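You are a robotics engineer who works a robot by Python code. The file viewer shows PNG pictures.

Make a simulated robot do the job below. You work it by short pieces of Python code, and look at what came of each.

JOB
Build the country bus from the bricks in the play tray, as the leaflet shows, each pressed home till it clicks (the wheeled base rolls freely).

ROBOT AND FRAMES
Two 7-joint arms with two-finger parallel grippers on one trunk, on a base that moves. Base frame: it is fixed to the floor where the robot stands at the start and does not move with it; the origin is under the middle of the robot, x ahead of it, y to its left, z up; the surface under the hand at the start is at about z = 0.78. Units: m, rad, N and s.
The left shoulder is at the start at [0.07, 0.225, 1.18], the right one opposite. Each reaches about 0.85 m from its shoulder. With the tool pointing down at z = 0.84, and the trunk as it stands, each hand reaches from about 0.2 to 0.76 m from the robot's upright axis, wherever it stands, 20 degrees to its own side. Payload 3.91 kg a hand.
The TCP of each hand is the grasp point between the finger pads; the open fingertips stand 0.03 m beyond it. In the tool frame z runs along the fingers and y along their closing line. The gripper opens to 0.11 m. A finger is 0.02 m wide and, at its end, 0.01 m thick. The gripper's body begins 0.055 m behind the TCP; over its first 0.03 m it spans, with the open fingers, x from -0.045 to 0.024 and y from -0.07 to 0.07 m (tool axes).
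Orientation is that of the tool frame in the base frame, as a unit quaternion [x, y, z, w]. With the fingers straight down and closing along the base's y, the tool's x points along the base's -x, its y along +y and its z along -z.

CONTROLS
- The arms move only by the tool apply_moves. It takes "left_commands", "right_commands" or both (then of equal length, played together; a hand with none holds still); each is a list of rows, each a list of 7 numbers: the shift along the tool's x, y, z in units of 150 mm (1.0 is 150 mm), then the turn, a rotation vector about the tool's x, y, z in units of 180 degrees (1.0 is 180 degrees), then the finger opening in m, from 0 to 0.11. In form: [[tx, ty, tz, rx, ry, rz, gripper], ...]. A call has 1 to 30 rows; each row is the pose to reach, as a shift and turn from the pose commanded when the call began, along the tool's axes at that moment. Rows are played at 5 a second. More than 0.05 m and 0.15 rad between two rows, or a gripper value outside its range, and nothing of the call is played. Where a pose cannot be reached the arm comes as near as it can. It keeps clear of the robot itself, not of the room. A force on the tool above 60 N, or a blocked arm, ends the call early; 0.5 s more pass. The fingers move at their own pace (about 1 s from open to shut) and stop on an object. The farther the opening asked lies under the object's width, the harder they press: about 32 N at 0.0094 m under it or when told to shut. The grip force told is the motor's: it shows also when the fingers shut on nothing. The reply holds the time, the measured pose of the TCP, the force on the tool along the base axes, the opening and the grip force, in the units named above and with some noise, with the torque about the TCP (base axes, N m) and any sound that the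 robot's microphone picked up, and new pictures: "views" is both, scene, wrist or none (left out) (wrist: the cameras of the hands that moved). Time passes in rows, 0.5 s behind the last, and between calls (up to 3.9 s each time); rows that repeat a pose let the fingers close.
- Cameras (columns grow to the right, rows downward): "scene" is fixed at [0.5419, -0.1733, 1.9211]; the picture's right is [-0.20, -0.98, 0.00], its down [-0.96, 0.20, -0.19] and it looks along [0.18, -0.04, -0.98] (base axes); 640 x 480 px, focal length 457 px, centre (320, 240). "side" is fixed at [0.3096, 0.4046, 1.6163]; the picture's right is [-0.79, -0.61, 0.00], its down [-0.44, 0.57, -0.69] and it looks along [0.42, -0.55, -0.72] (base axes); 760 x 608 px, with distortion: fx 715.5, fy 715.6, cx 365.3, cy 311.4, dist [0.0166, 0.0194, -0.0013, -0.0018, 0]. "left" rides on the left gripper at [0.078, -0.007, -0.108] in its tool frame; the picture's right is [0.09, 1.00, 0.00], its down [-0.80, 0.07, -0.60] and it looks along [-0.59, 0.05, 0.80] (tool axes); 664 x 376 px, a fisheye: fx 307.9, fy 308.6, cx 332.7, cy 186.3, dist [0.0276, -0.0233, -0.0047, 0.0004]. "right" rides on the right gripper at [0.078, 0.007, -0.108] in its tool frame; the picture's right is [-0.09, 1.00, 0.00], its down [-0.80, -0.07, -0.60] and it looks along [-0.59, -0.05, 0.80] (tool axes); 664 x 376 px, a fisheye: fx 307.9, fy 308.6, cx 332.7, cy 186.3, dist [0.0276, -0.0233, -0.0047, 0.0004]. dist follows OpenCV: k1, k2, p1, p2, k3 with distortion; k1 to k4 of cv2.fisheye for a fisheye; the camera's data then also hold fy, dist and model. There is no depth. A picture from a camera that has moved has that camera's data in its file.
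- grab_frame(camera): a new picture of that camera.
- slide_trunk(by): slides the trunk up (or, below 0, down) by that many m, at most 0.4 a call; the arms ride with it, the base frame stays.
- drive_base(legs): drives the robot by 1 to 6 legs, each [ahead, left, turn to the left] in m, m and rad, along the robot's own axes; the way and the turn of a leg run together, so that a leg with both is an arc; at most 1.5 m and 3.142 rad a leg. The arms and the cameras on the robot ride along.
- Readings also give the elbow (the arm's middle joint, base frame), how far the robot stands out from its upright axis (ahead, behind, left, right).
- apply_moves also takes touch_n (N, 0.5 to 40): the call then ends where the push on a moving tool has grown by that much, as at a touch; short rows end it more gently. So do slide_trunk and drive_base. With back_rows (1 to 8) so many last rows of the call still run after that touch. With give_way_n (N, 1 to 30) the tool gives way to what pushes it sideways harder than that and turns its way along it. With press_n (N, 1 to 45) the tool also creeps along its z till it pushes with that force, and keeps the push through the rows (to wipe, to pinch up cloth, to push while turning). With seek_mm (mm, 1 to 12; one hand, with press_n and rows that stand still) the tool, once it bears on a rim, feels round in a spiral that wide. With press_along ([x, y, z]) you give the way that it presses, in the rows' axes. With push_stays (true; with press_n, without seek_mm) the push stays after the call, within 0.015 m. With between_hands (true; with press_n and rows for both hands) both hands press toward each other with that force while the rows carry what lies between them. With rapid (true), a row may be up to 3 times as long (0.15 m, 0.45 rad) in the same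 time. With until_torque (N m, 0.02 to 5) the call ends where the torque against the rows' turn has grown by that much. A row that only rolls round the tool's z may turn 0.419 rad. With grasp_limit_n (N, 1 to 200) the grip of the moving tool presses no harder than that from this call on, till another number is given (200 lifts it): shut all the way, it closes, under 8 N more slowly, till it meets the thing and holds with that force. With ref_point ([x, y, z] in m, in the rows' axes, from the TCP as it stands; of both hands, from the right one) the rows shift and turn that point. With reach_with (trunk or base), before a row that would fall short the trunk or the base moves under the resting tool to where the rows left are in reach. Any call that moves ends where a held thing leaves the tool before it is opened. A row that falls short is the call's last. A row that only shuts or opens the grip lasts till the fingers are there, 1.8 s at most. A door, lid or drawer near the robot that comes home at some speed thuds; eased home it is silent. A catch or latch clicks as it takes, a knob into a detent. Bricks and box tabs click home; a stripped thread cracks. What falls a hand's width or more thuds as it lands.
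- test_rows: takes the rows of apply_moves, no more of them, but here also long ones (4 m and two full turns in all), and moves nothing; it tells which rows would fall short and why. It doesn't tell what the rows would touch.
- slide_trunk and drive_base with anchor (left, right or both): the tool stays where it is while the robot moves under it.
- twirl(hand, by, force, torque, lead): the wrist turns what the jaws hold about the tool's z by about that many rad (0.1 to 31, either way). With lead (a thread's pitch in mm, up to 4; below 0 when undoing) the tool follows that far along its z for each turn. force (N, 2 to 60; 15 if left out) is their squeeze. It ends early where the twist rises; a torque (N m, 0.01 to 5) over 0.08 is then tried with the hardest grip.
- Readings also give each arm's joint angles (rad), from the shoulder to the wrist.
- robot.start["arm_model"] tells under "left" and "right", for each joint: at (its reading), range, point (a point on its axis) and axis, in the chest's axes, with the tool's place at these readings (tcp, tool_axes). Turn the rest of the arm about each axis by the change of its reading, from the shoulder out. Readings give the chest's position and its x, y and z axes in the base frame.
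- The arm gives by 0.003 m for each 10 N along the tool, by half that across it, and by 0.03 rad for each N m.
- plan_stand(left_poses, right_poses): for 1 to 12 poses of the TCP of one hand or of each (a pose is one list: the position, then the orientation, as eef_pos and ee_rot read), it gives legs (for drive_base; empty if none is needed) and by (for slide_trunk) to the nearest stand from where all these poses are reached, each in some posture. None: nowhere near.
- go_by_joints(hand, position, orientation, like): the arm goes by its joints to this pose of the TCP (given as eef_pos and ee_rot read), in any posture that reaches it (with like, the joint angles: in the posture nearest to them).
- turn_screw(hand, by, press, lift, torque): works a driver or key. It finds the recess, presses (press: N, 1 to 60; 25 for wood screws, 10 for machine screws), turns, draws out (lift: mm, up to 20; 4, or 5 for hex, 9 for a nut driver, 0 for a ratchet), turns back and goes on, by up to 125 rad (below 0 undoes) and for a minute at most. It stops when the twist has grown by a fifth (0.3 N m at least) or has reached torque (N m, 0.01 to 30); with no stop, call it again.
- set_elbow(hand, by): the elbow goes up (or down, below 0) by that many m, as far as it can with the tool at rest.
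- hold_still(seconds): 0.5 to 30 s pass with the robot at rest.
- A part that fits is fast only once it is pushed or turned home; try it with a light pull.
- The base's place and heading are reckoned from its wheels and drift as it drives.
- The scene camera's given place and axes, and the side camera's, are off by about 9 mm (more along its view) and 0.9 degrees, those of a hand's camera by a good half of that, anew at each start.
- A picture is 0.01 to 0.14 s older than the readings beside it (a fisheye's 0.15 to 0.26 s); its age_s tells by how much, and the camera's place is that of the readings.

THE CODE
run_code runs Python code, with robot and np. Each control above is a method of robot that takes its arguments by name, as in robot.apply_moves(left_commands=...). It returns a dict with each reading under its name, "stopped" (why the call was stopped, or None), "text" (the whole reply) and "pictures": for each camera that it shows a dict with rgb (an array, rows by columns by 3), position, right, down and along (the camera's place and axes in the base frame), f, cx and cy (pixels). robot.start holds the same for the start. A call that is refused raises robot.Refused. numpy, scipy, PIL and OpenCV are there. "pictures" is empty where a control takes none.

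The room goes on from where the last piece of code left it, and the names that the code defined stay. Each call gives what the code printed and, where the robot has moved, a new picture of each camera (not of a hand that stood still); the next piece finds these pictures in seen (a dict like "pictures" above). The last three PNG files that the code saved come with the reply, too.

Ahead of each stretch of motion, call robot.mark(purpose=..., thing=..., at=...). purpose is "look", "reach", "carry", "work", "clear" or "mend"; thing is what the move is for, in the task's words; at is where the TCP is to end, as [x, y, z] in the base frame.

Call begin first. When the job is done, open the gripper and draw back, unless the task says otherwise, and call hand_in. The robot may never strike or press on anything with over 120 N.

Request:
begin()

```text
The code runs in /workdir/runs/start0.
time: 0.0
left_eef_pos: [0.3741, 0.0315, 1.1303]
left_ee_rot: [0.0, 1.0, 0.001, 0.0]
left_ft_force: [-0.3, 0.0, -0.1]
left_torque: [-0.03, 0.0, 0.03]
left_finger_gap: 0.1102
left_gripper_force: 0.0
left_joint angles: [2.735, 0.279, -2.105, 1.983, -0.946, 0.953, -3.005]
left_elbow: [0.1931, 0.2874, 1.4455]
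right_eef_pos: [0.3929, -0.3285, 1.0882]
right_ee_rot: [0.0, 1.0, 0.0, -0.001]
right_ft_force: [-0.3, 0.4, -0.3]
right_torque: [-0.01, -0.01, -0.01]
right_finger_gap: 0.11
right_gripper_force: 0.0
right_joint angles: [-0.197, 2.224, 0.468, 2.058, -1.414, 0.653, 2.335]
right_elbow: [0.1264, -0.4606, 1.362]
trunk travel left (down, up): [-0.675, 0.265]
robot x, y, heading: [0.0001, 0.0002, -0.002]
stands out: [0.445, 0.265, 0.358, 0.541]
chest position: [0.0039, -0.001, 1.1795]
chest axes: [[1.0, 0.0, -0.003], [0.0, 1.0, 0.0013], [0.003, -0.0013, 1.0]]
at 0 s; pictures: scene, right, left, side
```

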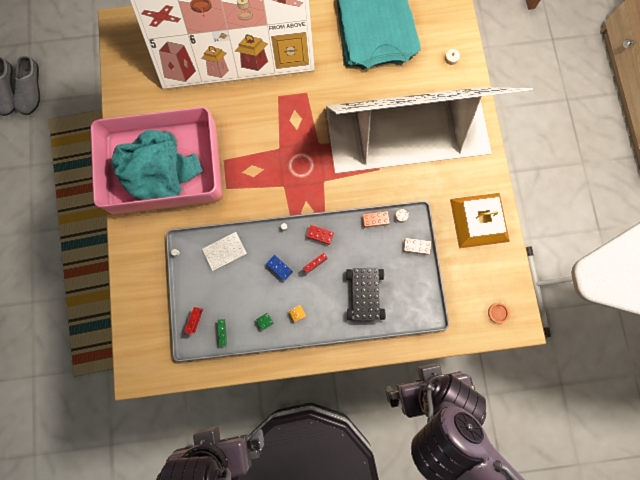

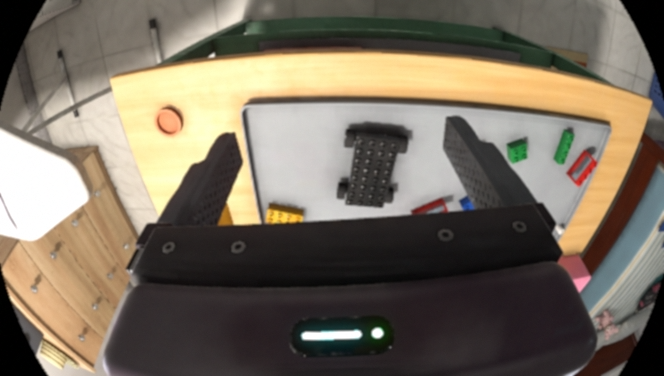

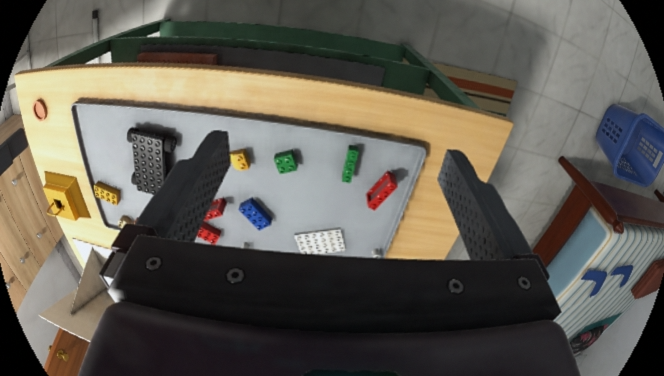

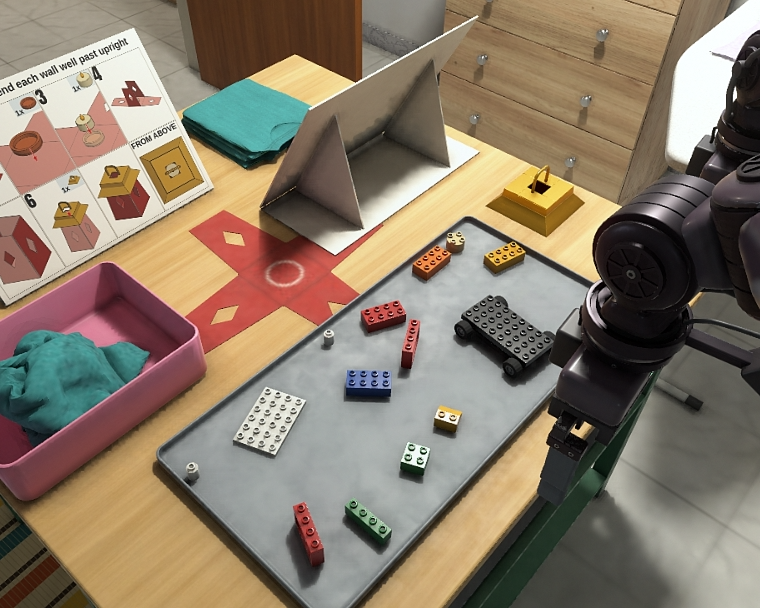

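```python
from PIL import Image
import os
print(os.getcwd())
print(robot.start.keys())
for k,v in robot.start['pictures'].items():
    print(k,{a:(b if a!='rgb' else b.shape) for a,b in v.items()})
    Image.fromarray(v['rgb']).save(f'start_{k}.png')
print(robot.start['arm_model'])
im=Image.fromarray(robot.start['pictures']['scene']['rgb'])
im.resize((1600,1200),Image.LANCZOS).save('a.png')
im=Image.fromarray(robot.start['pictures']['side']['rgb'])
im.resize((1520,1216),Image.LANCZOS).save('b.png')
```

```text
/workdir/runs/start0
dict_keys(['stopped', 'text', 'time', 'left_eef_pos', 'left_ee_rot', 'left_ft_force', 'left_torque', 'left_finger_gap', 'left_gripper_force', 'left_joint angles', 'left_elbow', 'right_eef_pos', 'right_ee_rot', 'right_ft_force', 'right_torque', 'right_finger_gap', 'right_gripper_force', 'right_joint angles', 'right_elbow', 'trunk travel left (down, up)', 'robot x, y, heading', 'stands out', 'chest position', 'chest axes', 'pictures', 'arm_model'])
scene {'position': array([ 0.5419, -0.1733,  1.9211]), 'right': array([-0.2012, -0.9796,  0.    ]), 'down': array([-0.9622,  0.1976, -0.1873]), 'along': array([ 0.1835, -0.0377, -0.9823]), 'f': 456.9, 'cx': 320.0, 'cy': 240.0, 'age_s': 0.107, 'rgb': (480, 640, 3)}
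right {'position': array([ 0.3139, -0.3218,  1.1961]), 'right': array([8.770e-02, 9.962e-01, 5.000e-04]), 'down': array([ 0.8013, -0.0709,  0.5941]), 'along': array([ 0.5918, -0.0517, -0.8044]), 'f': 307.9, 'cx': 332.7, 'cy': 186.3, 'fy': 308.6, 'dist': array([ 0.0276, -0.0233, -0.0047,  0.0004]), 'model': 'fisheye', 'age_s': 0.239, 'rgb': (376, 664, 3)}
left {'position': array([0.2967, 0.0245, 1.239 ]), 'right': array([-0.0888,  0.996 ,  0.0016]), 'down': array([0.8023, 0.0705, 0.5926]), 'along': array([ 0.5902,  0.0538, -0.8055]), 'f': 307.9, 'cx': 332.7, 'cy': 186.3, 'fy': 308.6, 'dist': array([ 0.0276, -0.0233, -0.0047,  0.0004]), 'model': 'fisheye', 'age_s': 0.193, 'rgb': (376, 664, 3)}
side {'position': array([0.3096, 0.4046, 1.6163]), 'right': array([-0.7899, -0.6132,  0.    ]), 'down': array([-0.4431,  0.5708, -0.6913]), 'along': array([ 0.4239, -0.5461, -0.7226]), 'f': 715.5, 'cx': 365.3, 'cy': 311.4, 'fy': 715.6, 'dist': array([ 0.0166,  0.0194, -0.0013, -0.0018,  0.    ]), 'model': 'radial', 'age_s': 0.089, 'rgb': (608, 760, 3)}
{'left': {'at': [2.73545, 0.2796, -2.10434, 1.98287, -0.94667, 0.95243, -3.00511], 'range': [[-1.15192, 2.96706], [-0.40143, 2.56563], [-2.56563, 2.56563], [0.03491, 2.51327], [-1.46608, 1.46608], [-2.00713, 2.00713], [-3.00197, 3.00197]], 'point': [[0.0664, 0.1565, 0.0002], [0.0664, 0.2265, 0.0001], [0.1004, 0.2515, 0.0796], [0.1908, 0.2931, 0.2656], [0.3056, 0.0438, 0.1863], [0.3664, 0.0354, 0.1432], [0.3667, 0.0353, 0.0882]], 'axis': [[0.0, -1.0, 0.0013], [-0.9198, 0.0005, 0.3923], [-0.3771, -0.277, -0.8838], [0.737, 0.4882, -0.4675], [-0.5702, 0.0777, -0.8178], [0.1361, 0.9907, -0.0008], [-0.0051, 0.0015, 1.0]], 'slides': [False, False, False, False, False, False, False], 'tcp': [0.3674, 0.0351, -0.0468], 'tool_axes': [[-1.0, 0.0,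 -0.0051], [0.0, 1.0, -0.0015], [0.0051, -0.0015, -1.0]]}, 'right': {'at': [-0.19687, 2.22372, 0.4681, 2.05844, -1.41372, 0.65328, 2.3349], 'range': [[-1.15192, 2.96706], [-0.40143, 2.56563], [-2.56563, 2.56563], [0.03491, 2.51327], [-1.46608, 1.46608], [-2.00713, 2.00713], [-3.00197, 3.00197]], 'point': [[0.0664, -0.1535, 0.0006], [0.0664, -0.2235, 0.0007], [0.077, -0.2949, 0.0544], [0.1204, -0.4561, 0.1834], [0.3536, -0.2925, 0.1611], [0.3854, -0.3255, 0.1017], [0.3857, -0.3256, 0.0467]], 'axis': [[0.0, -1.0, 0.0013], [-0.9813, 0.0003, 0.1926], [0.117, -0.7936, 0.5971], [-0.3062, 0.5431, 0.7818], [0.5461, -0.5725, 0.6116], [0.7223, 0.6915, 0.0024], [0.0051, -0.0018, -1.0]], 'slides': [False, False, False, False, False, False, False], 'tcp': [0.3864, -0.3259, -0.0883], 'tool_axes': [[-1.0, 0.0004, -0.0051], [0.0005, 1.0, -0.0018], [0.0051, -0.0018, -1.0]]}}
at 0 s; pictures: start_side.png, a.png, b.png
```

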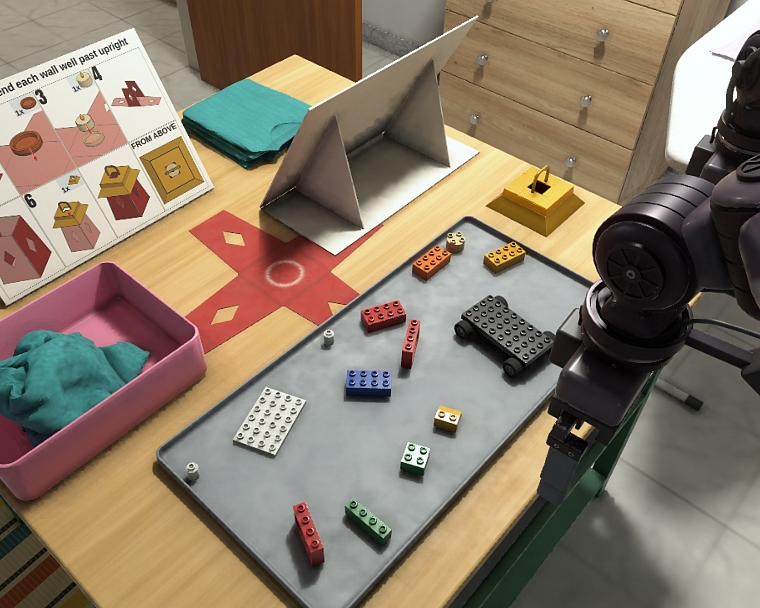

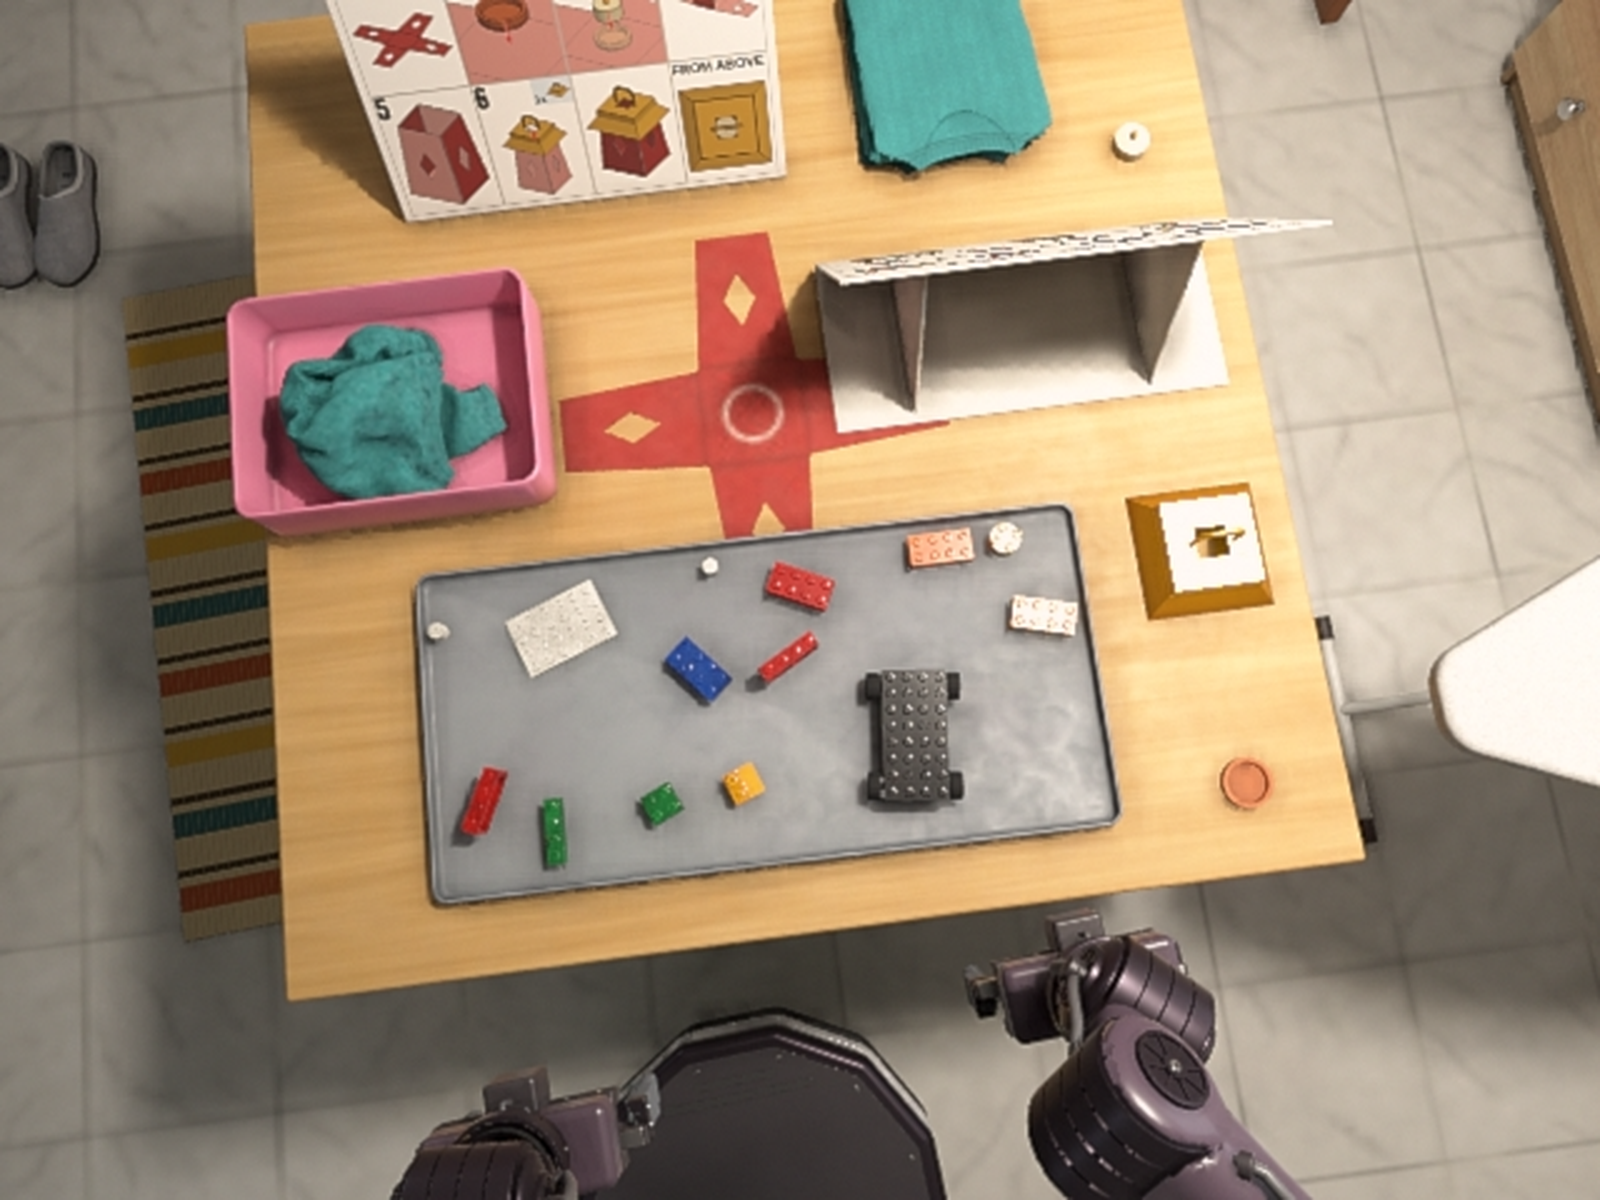

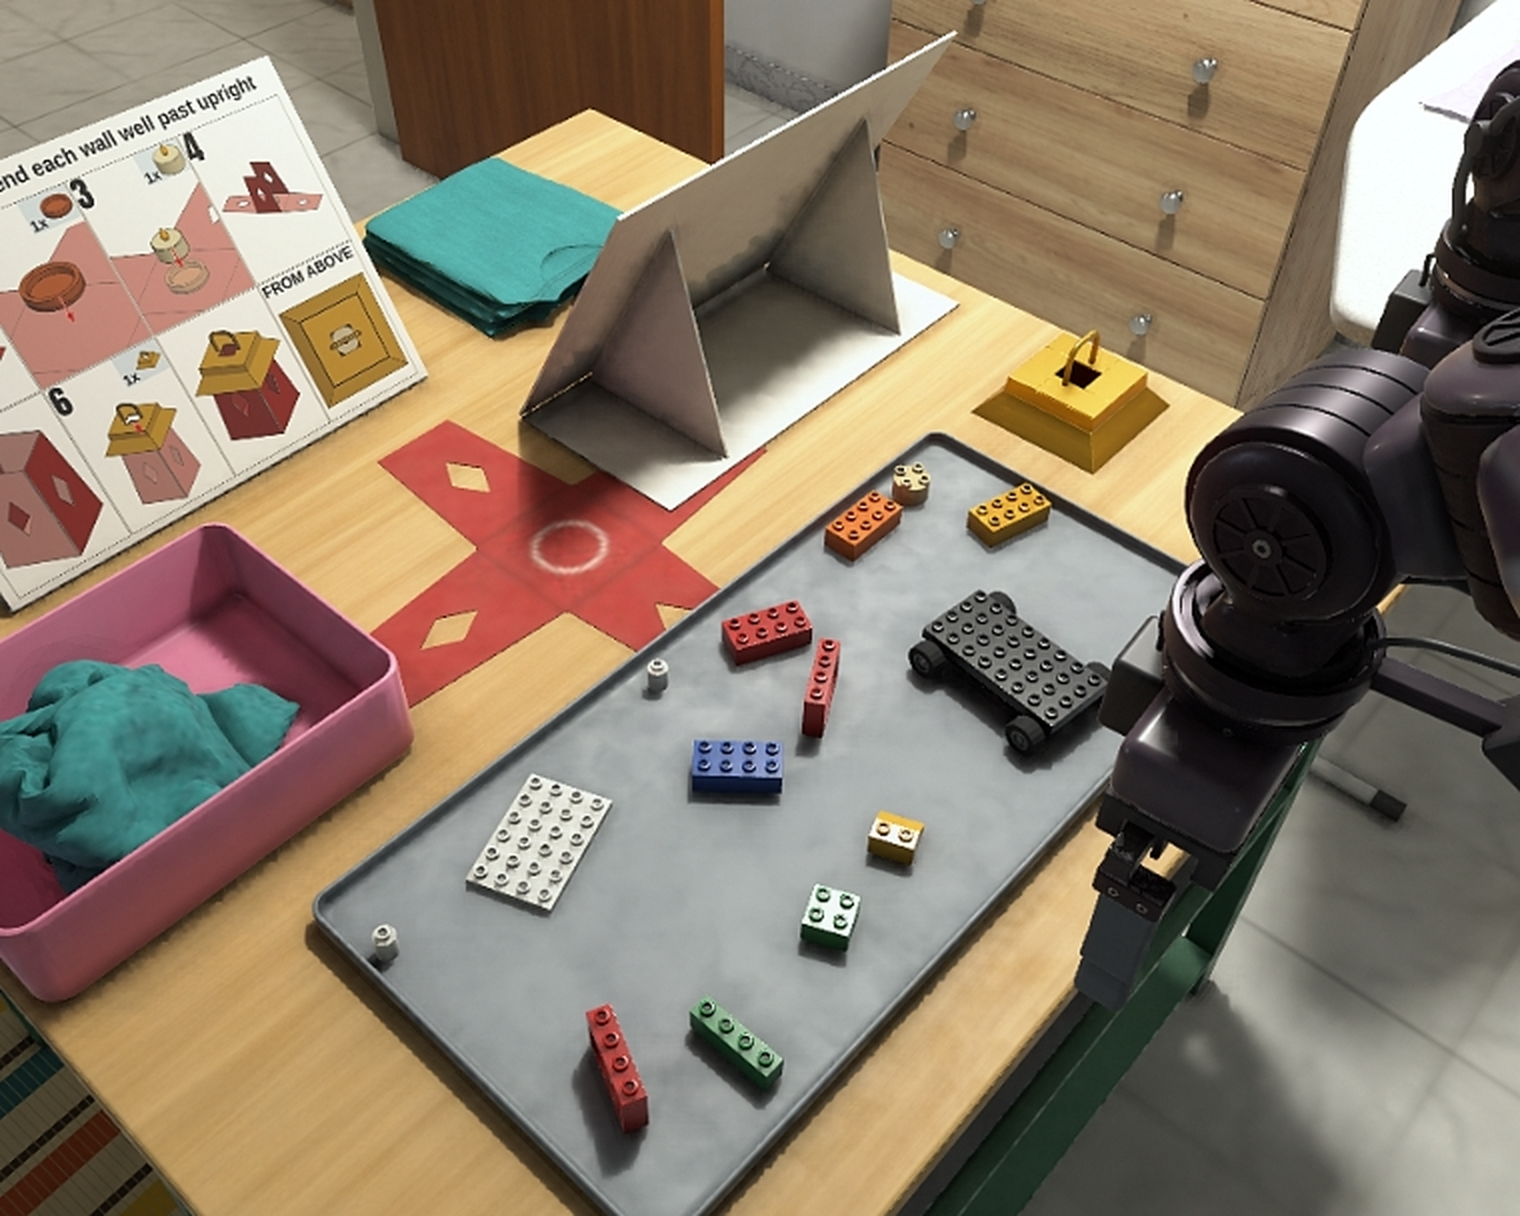

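```python
import cv2
from scipy.spatial.transform import Rotation as Rot
from scipy.optimize import least_squares
np.set_printoptions(precision=4,suppress=True,linewidth=150)
def Kof(c): return np.array([[c['f'],0,c['cx']],[0,c.get('fy',c['f']),c['cy']],[0,0,1.]])
def Rof(c):
    M=np.array([c['right'],c['down'],c['along']]).T
    u,s,vt=np.linalg.svd(M); return u@vt
def rays(c,uv):
    uv=np.array(uv,float).reshape(-1,1,2)
    if c.get('model')=='fisheye':
        K=Kof(c); p=(uv.reshape(-1,2)-K[:2,2])/np.array([K[0,0],K[1,1]])
        td=np.linalg.norm(p,axis=1); th=td.copy(); k=c['dist']
        for _ in range(20):
            f=th*(1+k[0]*th**2+k[1]*th**4+k[2]*th**6+k[3]*th**8)-td
            df=1+3*k[0]*th**2+5*k[1]*th**4+7*k[2]*th**6+9*k[3]*th**8
            th-=f/df
        d=np.c_[p/np.maximum(td,1e-9)[:,None]*np.sin(th)[:,None],np.cos(th)]
    else:
        n=cv2.undistortPoints(uv,Kof(c),np.array(c.get('dist',np.zeros(5)),float)).reshape(-1,2)
        d=np.c_[n,np.ones(len(n))]; d/=np.linalg.norm(d,axis=1)[:,None]
    return d@Rof(c).T
def proj(c,P):
    P=np.array(P,float).reshape(-1,3); q=(P-c['position'])@Rof(c); K=Kof(c)
    if c.get('model')=='fisheye':
        r=np.linalg.norm(q[:,:2],axis=1); th=np.arctan2(r,q[:,2]); k=c['dist']
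        td=th*(1+k[0]*th**2+k[1]*th**4+k[2]*th**6+k[3]*th**8)
        n=q[:,:2]/np.maximum(r,1e-12)[:,None]*td[:,None]
    else:
        n=q[:,:2]/q[:,2:3]
        if 'dist' in c:
            k1,k2,p1,p2,k3=c['dist']; x,y=n.T; r2=x*x+y*y; g=1+k1*r2+k2*r2**2+k3*r2**3
            n=np.c_[x*g+2*p1*x*y+p2*(r2+2*x*x),y*g+p1*(r2+2*y*y)+2*p2*x*y]
    return n*np.array([K[0,0],K[1,1]])+K[:2,2]
def onz(c,uv,z):
    d=rays(c,uv); t=(z-c['position'][2])/d[:,2]; return c['position']+d*t[:,None]
def tri(obs):
    A=np.zeros((3,3));b=np.zeros(3)
    for c,uv in obs:
        d=rays(c,uv)[0];M=np.eye(3)-np.outer(d,d);A+=M;b+=M@c['position']
    P=np.linalg.solve(A,b)
    return P,[np.linalg.norm(np.cross(P-c['position'],rays(c,uv)[0])) for c,uv in obs]
P0=robot.start['pictures']; sc=P0['scene']; sd=P0['side']
print('table',onz(sc,[(115,400),(546,343),(98,11),(474,0)],0.78))
print('tray',onz(sc,[(174,361),(448,330),(428,202),(167,230)],0.79))
print('leaf bottom L',tri([(sc,(326,106)),(sd,(260,208))]))
print('leaf top L',tri([(sc,(336,113.5)),(sd,(310,108))]))
print('leaf top R',tri([(sc,(533,89)),(sd,(478,16.5))]))
print('foot L',tri([(sc,(335,172.5)),(sd,(335,254))]))
print('foot R',tri([(sc,(491,153.5)),(sd,(479,151))]))
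print('table far R',onz(sd,[(295,55)],0.78))
print('floor', onz(sc,[(20,90),(50,120),(75,375),(600,30),(640,170),(530,250),(548,335),(320,405)],0.0))
print('iron', onz(sc,[(573,275)],0.85))
print('lantern leaflet', tri([(sc,(314,70)),(sd,(214,188))]),onz(sc,[(163,89)],0.78))
```

```text
table [[ 0.4731  0.3396  0.78  ]
 [ 0.3938 -0.7053  0.78  ]
 [ 1.5226  0.2624  0.78  ]
 [ 1.3437 -0.7822  0.78  ]]
tray [[ 0.5342  0.1858  0.79  ]
 [ 0.4726 -0.4765  0.79  ]
 [ 0.7946 -0.5075  0.79  ]
 [ 0.8563  0.1574  0.79  ]]
leaf bottom L (array([ 1.1044, -0.3047,  0.7957]), [np.float64(0.000579556473747096), np.float64(0.000579556473747165)])
leaf top L (array([ 0.9509, -0.2901,  1.0625]), [np.float64(0.000324511647061413), np.float64(0.00032451164706109046)])
leaf top R (array([ 0.9176, -0.695 ,  1.0651]), [np.float64(0.003589210986039035), np.float64(0.0035892109860392128)])
foot L (array([ 0.9166, -0.2906,  0.7963]), [np.float64(0.0012647102906152656), np.float64(0.0012647102906151978)])
foot R (array([ 0.8805, -0.6949,  0.8059]), [np.float64(0.0036315933260151626), np.float64(0.0036315933260151587)])
table far R [[ 1.4676 -0.8074  0.78  ]]
floor [[ 1.8594  0.9546  0.    ]
 [ 1.6847  0.834   0.    ]
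 [ 0.555   0.8375 -0.    ]
 [ 1.619  -1.7356  0.    ]
 [ 0.9247 -1.6923  0.    ]
 [ 0.6782 -1.1151 -0.    ]
 [ 0.3219 -1.0864  0.    ]
 [ 0.2418 -0.1117  0.    ]]
iron [[ 0.5402 -0.7805  0.85  ]]
lantern leaflet (array([ 1.2128, -0.294 ,  0.7974]), [np.float64(0.0008351895168944703), np.float64(0.0008351895168940285)]) [[1.2493 0.1163 0.78  ]]
at 0 s; pictures: none, as the robot has not moved
```

```python
AM=robot.start['arm_model']
def fk(hand,q,allpts=False):
    m=AM[hand]; R=np.eye(3); t=np.zeros(3); pts=[]
    for i in range(7):
        p=np.array(m['point'][i]);a=np.array(m['axis'][i]);a=a/np.linalg.norm(a)
        pts.append(R@p+t)
        Ri=Rot.from_rotvec(a*(q[i]-m['at'][i])).as_matrix()
        t=R@(p-Ri@p)+t; R=R@Ri
    T=np.array(m['tool_axes']).T
    u,s,vt=np.linalg.svd(T);T=u@vt
    P=R@np.array(m['tcp'])+t
    return (P,R@T,np.array(pts)) if allpts else (P,R@T)
for h in ['left','right']:
    print(fk(h,np.zeros(7),True))
# plan_stand probes
def pose(p,R): return list(map(float,p))+list(map(float,Rot.from_matrix(R).as_quat()))
for x,z,tilt in [(1.0,1.17,0),(1.03,1.17,0),(0.98,1.12,10),(0.95,1.12,20),(1.1,1.1,20)]:
    R=Rot.from_euler('y',tilt,degrees=True).as_matrix()@np.diag([1,-1,-1.])
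    try: print(x,z,tilt,R[:,2],robot.plan_stand(right_poses=[pose([x,-0.5,z],R)]))
    except Exception as e: print(e)
im=Image.fromarray(P0['right']['rgb']).resize((1660,940),Image.LANCZOS).save('a.png')
im=Image.fromarray(P0['left']['rgb']).resize((1660,940),Image.LANCZOS).save('b.png')
```

```text
(array([ 0.0688,  0.2254, -0.8499]), array([[-1.    , -0.0001,  0.003 ],
       [-0.0001,  1.    , -0.0015],
       [-0.003 , -0.0015, -1.    ]]), array([[ 0.0664,  0.1565,  0.0002],
       [ 0.0664,  0.2265,  0.0001],
       [ 0.0666,  0.2264, -0.0899],
       [ 0.0872,  0.2262, -0.2998],
       [ 0.0681,  0.2258, -0.5849],
       [ 0.0683,  0.2257, -0.6599],
       [ 0.0684,  0.2256, -0.7149]]))
(array([ 0.0691, -0.2246, -0.8494]), array([[-1.    ,  0.0001,  0.0032],
       [ 0.0001,  1.    , -0.0011],
       [-0.0032, -0.0011, -1.    ]]), array([[ 0.0664, -0.1535,  0.0006],
       [ 0.0664, -0.2235,  0.0007],
       [ 0.0668, -0.2236, -0.0893],
       [ 0.0873, -0.2239, -0.2992],
       [ 0.0682, -0.2242, -0.5843],
       [ 0.0685, -0.2243, -0.6593],
       [ 0.0687, -0.2244, -0.7144]]))
1.0 1.17 0 [ 0.  0. -1.] {'stopped': None, 'text': 'legs: None\nby: None', 'legs': None, 'by': None, 'pictures': {}}
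1.03 1.17 0 [ 0.  0. -1.] {'stopped': None, 'text': 'legs: None\nby: None', 'legs': None, 'by': None, 'pictures': {}}
0.98 1.12 10 [-0.1736  0.     -0.9848] {'stopped': None, 'text': 'legs: None\nby: None', 'legs': None, 'by': None, 'pictures': {}}
0.95 1.12 20 [-0.342   0.     -0.9397] {'stopped': None, 'text': 'legs: None\nby: None', 'legs': None, 'by': None, 'pictures': {}}
1.1 1.1 20 [-0.342   0.     -0.9397] {'stopped': None, 'text': 'legs: [[0.975, -1.05, 0.0], [0.0, 0.0, 1.571]]\nby: 0.0', 'legs': [[0.975, -1.05, 0.0], [0.0, 0.0, 1.571]], 'by': 0.0, 'pictures': {}}
at 0 s; pictures: scene, side, a.png, b.png
```

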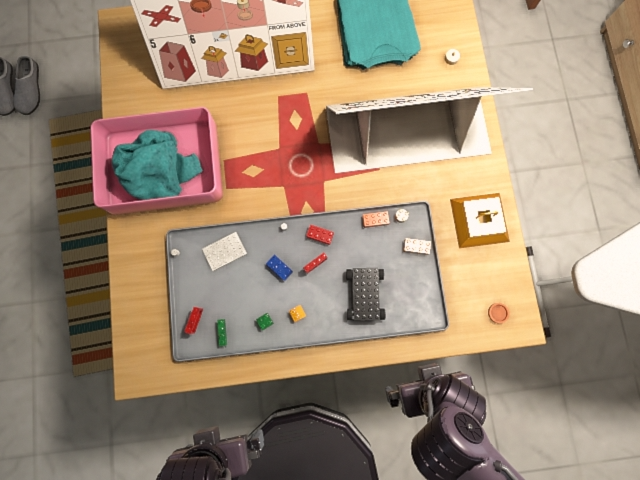

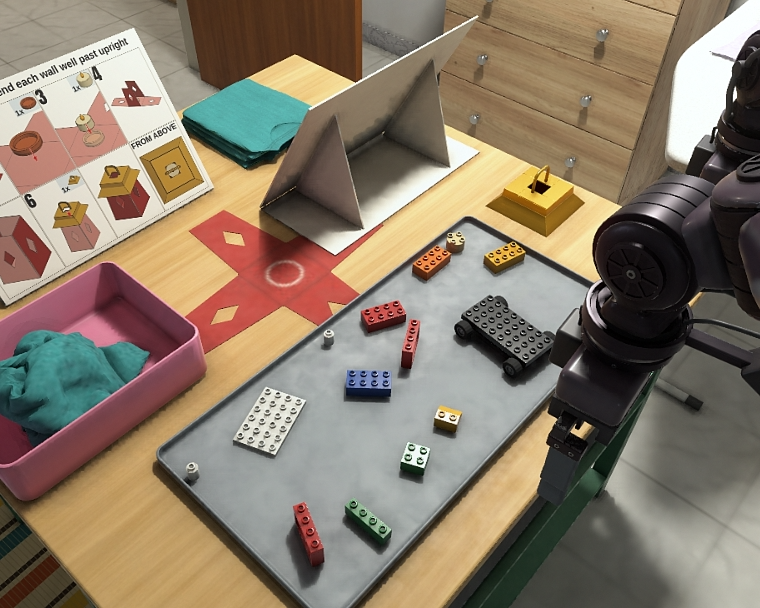

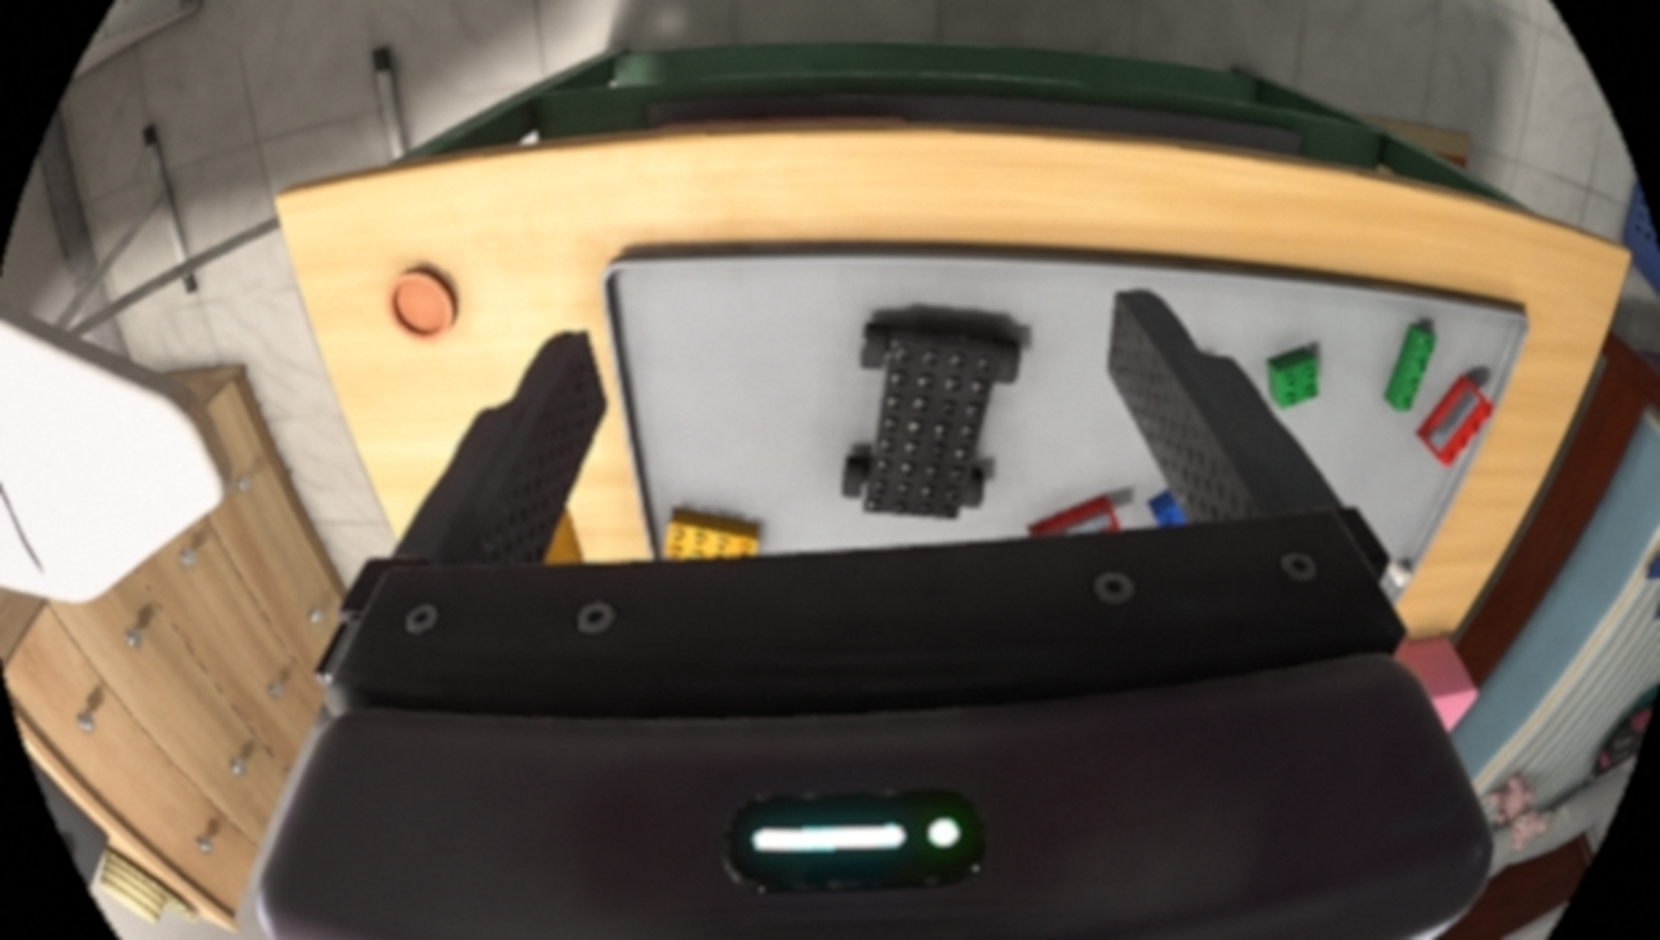

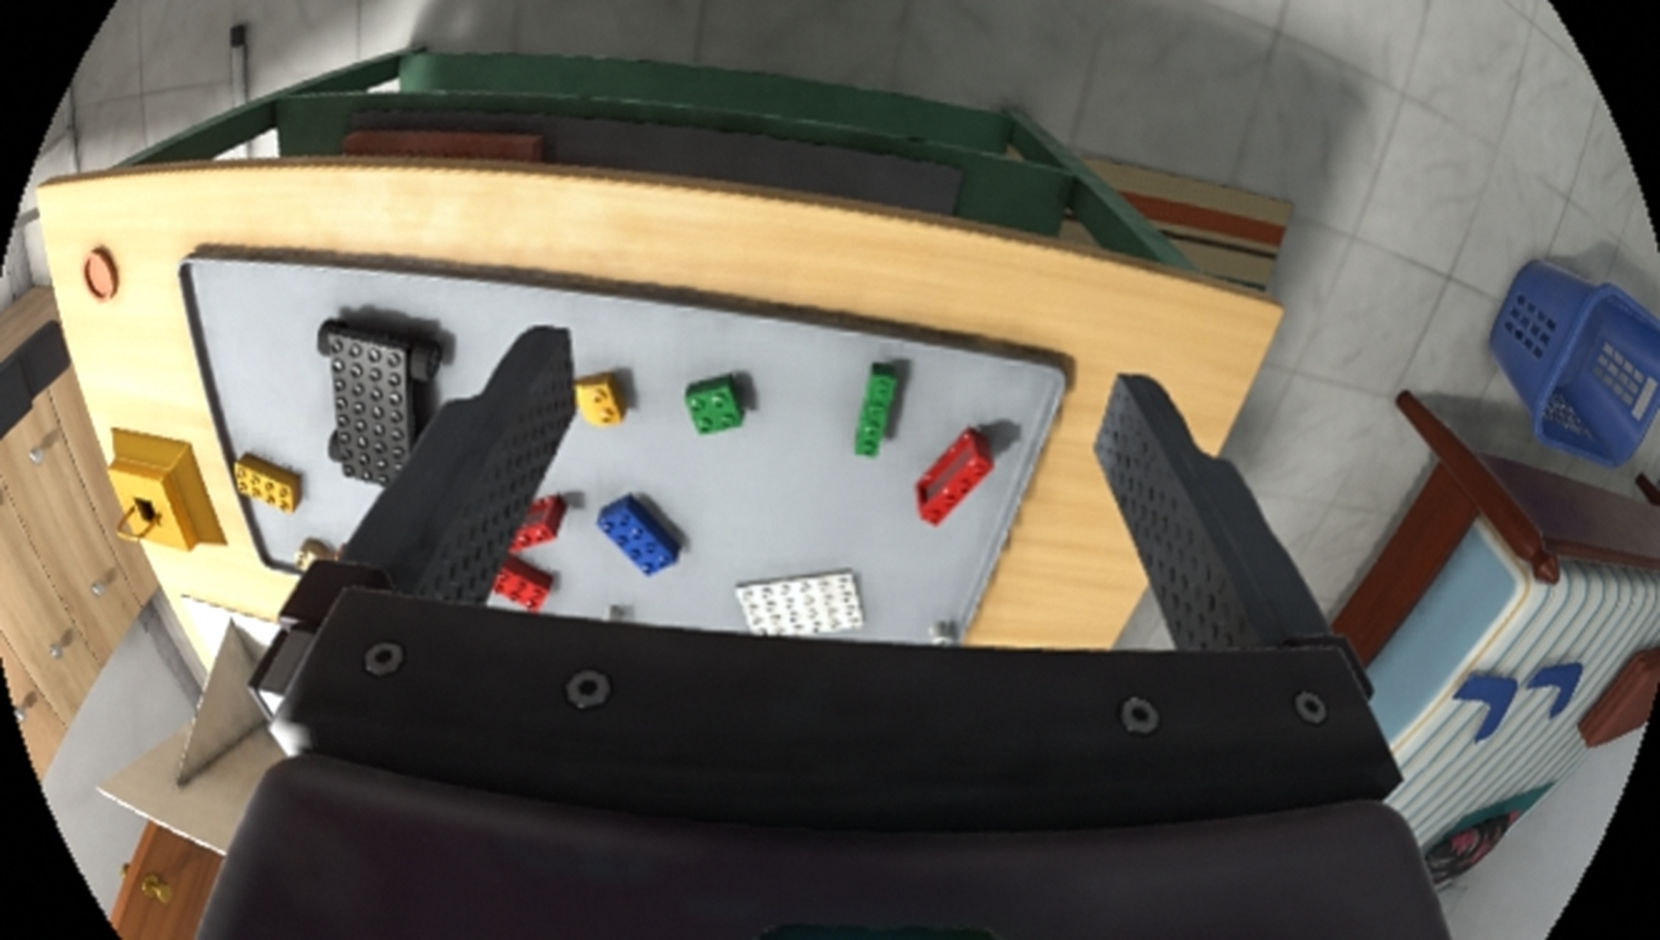

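```python
cl=P0['left'];cr=P0['right']
print('frame foot',onz(cl,np.array([(415,50),(1010,110),(700,62)])/2.5,0.0))
print('frame foot r',onz(cr,np.array([(620,52),(1240,70),(930,42)])/2.5,0.0))
print('table',onz(cl,np.array([(40,185),(1282,305)])/2.5,0.78),onz(cr,np.array([(278,192),(1630,250)])/2.5,0.78))
print('bed foot',onz(cl,np.array([(1403,397),(1535,262),(1495,345),(1290,205)])/2.5,0.0))
print('iron feet',onz(cr,np.array([(380,50),(150,128),(190,290)])/2.5,0.0))
print('iron tip',tri([(sc,(572,275)),(cr,(215/2.5,470/2.5))]))
print('base outline',onz(sc,[(265,418),(310,404),(350,415),(370,445),(378,478)],0.3))
for y in [-0.5,-0.4,-0.3]:
  for x,z,tilt in [(0.97,1.17,0),(0.94,1.17,0),(0.9,1.17,0)]:
    R=Rot.from_euler('y',tilt,degrees=True).as_matrix()@np.diag([1,-1,-1.])
    for h in ['left','right']:
        r=robot.plan_stand(**{h+'_poses':[pose([x,y,z],R)]});print(h,x,y,z,r['legs'],r['by'])
```

```text
frame foot [[ 0.4137 -0.6576  0.    ]
 [ 0.4805  0.3279  0.    ]
 [ 0.4501 -0.1649  0.    ]]
frame foot r [[ 0.394  -0.6491  0.    ]
 [ 0.4641  0.3259  0.    ]
 [ 0.4312 -0.1854  0.    ]]
table [[ 0.3844 -0.6803  0.78  ]
 [ 0.4618  0.3655  0.78  ]] [[ 0.3716 -0.6835  0.78  ]
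 [ 0.4507  0.358   0.78  ]]
bed foot [[0.8981 1.3832 0.    ]
 [0.4897 1.6561 0.    ]
 [0.7183 1.6277 0.    ]
 [0.544  0.8883 0.    ]]
iron feet [[ 0.2924 -1.0579  0.    ]
 [ 0.2493 -1.6697  0.    ]
 [ 0.6155 -1.7092  0.    ]]
iron tip (array([ 0.5375, -0.7832,  0.8471]), [np.float64(0.004314136897961499), np.float64(0.004314136897961594)])
base outline [[ 0.2851  0.0682  0.3   ]
 [ 0.2986 -0.0888  0.3   ]
 [ 0.237  -0.2138  0.3   ]
 [ 0.1311 -0.2588  0.3   ]
 [ 0.0266 -0.262   0.3   ]]
left 0.97 -0.5 1.17 [[0.975, -1.05, 0.0]] 0.0
right 0.97 -0.5 1.17 None None
left 0.94 -0.5 1.17 [[0.975, -1.05, 0.0]] 0.0
right 0.94 -0.5 1.17 [[0.15, -0.225, 0.0], [0.0, 0.0, 1.047]] 0.1
left 0.9 -0.5 1.17 [[0.15, -0.225, 0.0], [0.0, 0.0, -1.571]] 0.1
right 0.9 -0.5 1.17 [[0.15, -0.225, 0.0], [0.0, 0.0, 0.524]] 0.1
left 0.97 -0.4 1.17 [[0.975, -1.05, 0.0]] 0.0
right 0.97 -0.4 1.17 [[0.15, -0.225, 0.0], [0.0, 0.0, 1.047]] 0.1
left 0.94 -0.4 1.17 [[0.15, -0.225, 0.0], [0.0, 0.0, -1.571]] 0.1
right 0.94 -0.4 1.17 [[0.15, -0.225, 0.0], [0.0, 0.0, 1.047]] 0.1
left 0.9 -0.4 1.17 [[0.15, -0.225, 0.0], [0.0, 0.0, -1.571]] 0.2
right 0.9 -0.4 1.17 [[0.15, -0.225, 0.0], [0.0, 0.0, 1.047]] 0.2
left 0.97 -0.3 1.17 [[0.15, -0.225, 0.0], [0.0, 0.0, -1.047]] 0.1
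right 0.97 -0.3 1.17 [[0.15, -0.225, 0.0], [0.0, 0.0, 1.047]] 0.1
left 0.94 -0.3 1.17 [[0.15, -0.225, 0.0], [0.0, 0.0, -1.047]] 0.1
right 0.94 -0.3 1.17 [[0.15, -0.225, 0.0], [0.0, 0.0, 1.047]] 0.1
left 0.9 -0.3 1.17 [[0.15, -0.225, 0.0], [0.0, 0.0, -1.047]] 0.2
right 0.9 -0.3 1.17 [[0.15, -0.15, 0.0], [0.0, 0.0, 1.047]] 0.2
at 0 s; pictures: scene, side
```

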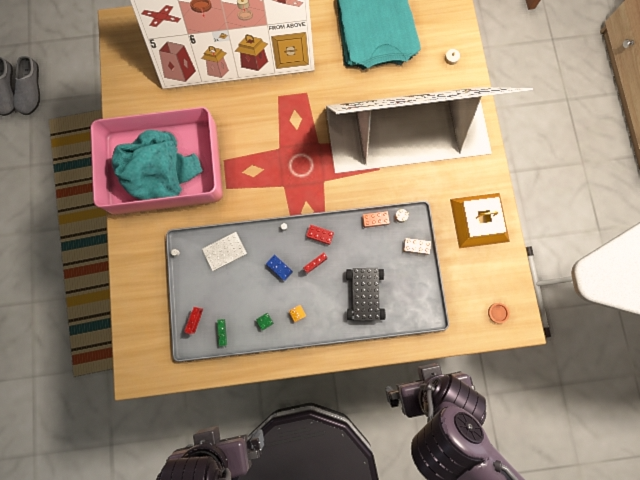

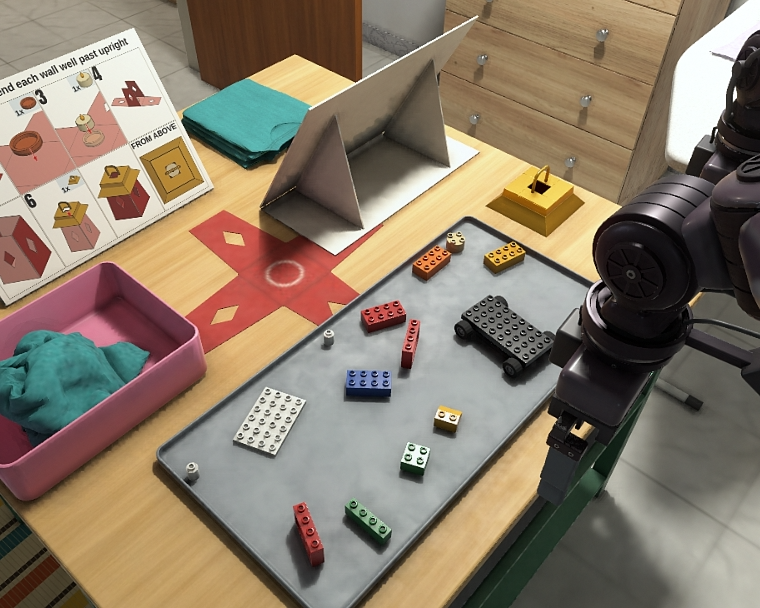

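```python
Rd=np.diag([-1,1,-1.])
for p in [(-1.0,-0.7,1.0),(-1.0,-1.0,1.0),(-0.5,-1.4,1.0),(-1.2,-0.3,1.0),(0,-1.4,1.0)]:
    r=robot.plan_stand(right_poses=[pose(p,Rd)]);print(p,r['legs'],r['by'])
def grab(cam,n=6):
    ims=[];cs=[]
    for i in range(n):
        r=robot.grab_frame(camera=cam); c=r['pictures'][cam]; ims.append(c['rgb'].astype(np.float32)); cs.append(c)
    c=dict(cs[-1]); c['rgb']=np.mean(ims,0)
    for k in ['position','right','down','along']: c[k]=np.mean([x[k] for x in cs],0)
    c['sd']=np.std([x['position'] for x in cs],0); c['noise']=np.std(ims,0).mean()
    return c,r
A0={}
for cam in ['scene','side','left','right']:
    A0[cam],r=grab(cam,5); print(cam,A0[cam]['sd'],A0[cam]['noise'])
print(r.keys(), r['text'])
def save(im,name,scale=1,box=None):
    a=np.clip(im,0,255).astype(np.uint8)
    if box: a=a[box[1]:box[3],box[0]:box[2]]
    I=Image.fromarray(a); I=I.resize((int(I.width*scale),int(I.height*scale)),Image.BICUBIC); I.save(name)
save(A0['side']['rgb'],'a.png',3.5,(150,200,600,600))
save(A0['scene']['rgb'],'b.png',5,(155,190,460,370))
```

```text
(-1.0, -0.7, 1.0) [[-0.3, -0.45, 0.0], [0.0, 0.0, -1.571]] 0.0
(-1.0, -1.0, 1.0) [[-0.675, -1.05, 0.0], [0.0, 0.0, -0.262]] 0.2
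(-0.5, -1.4, 1.0) [[-0.15, -0.9, 0.0]] 0.0
(-1.2, -0.3, 1.0) None None
(0, -1.4, 1.0) [[0.0, -0.675, 0.0]] 0.0
scene [0. 0. 0.] 0.63220334
side [0. 0. 0.] 0.6370096
left [0. 0. 0.] 3.7568405
right [0. 0. 0.] 3.6642368
dict_keys(['stopped', 'text', 'taken', 'pictures']) taken
at 0 s; pictures: scene, side, a.png, b.png
```

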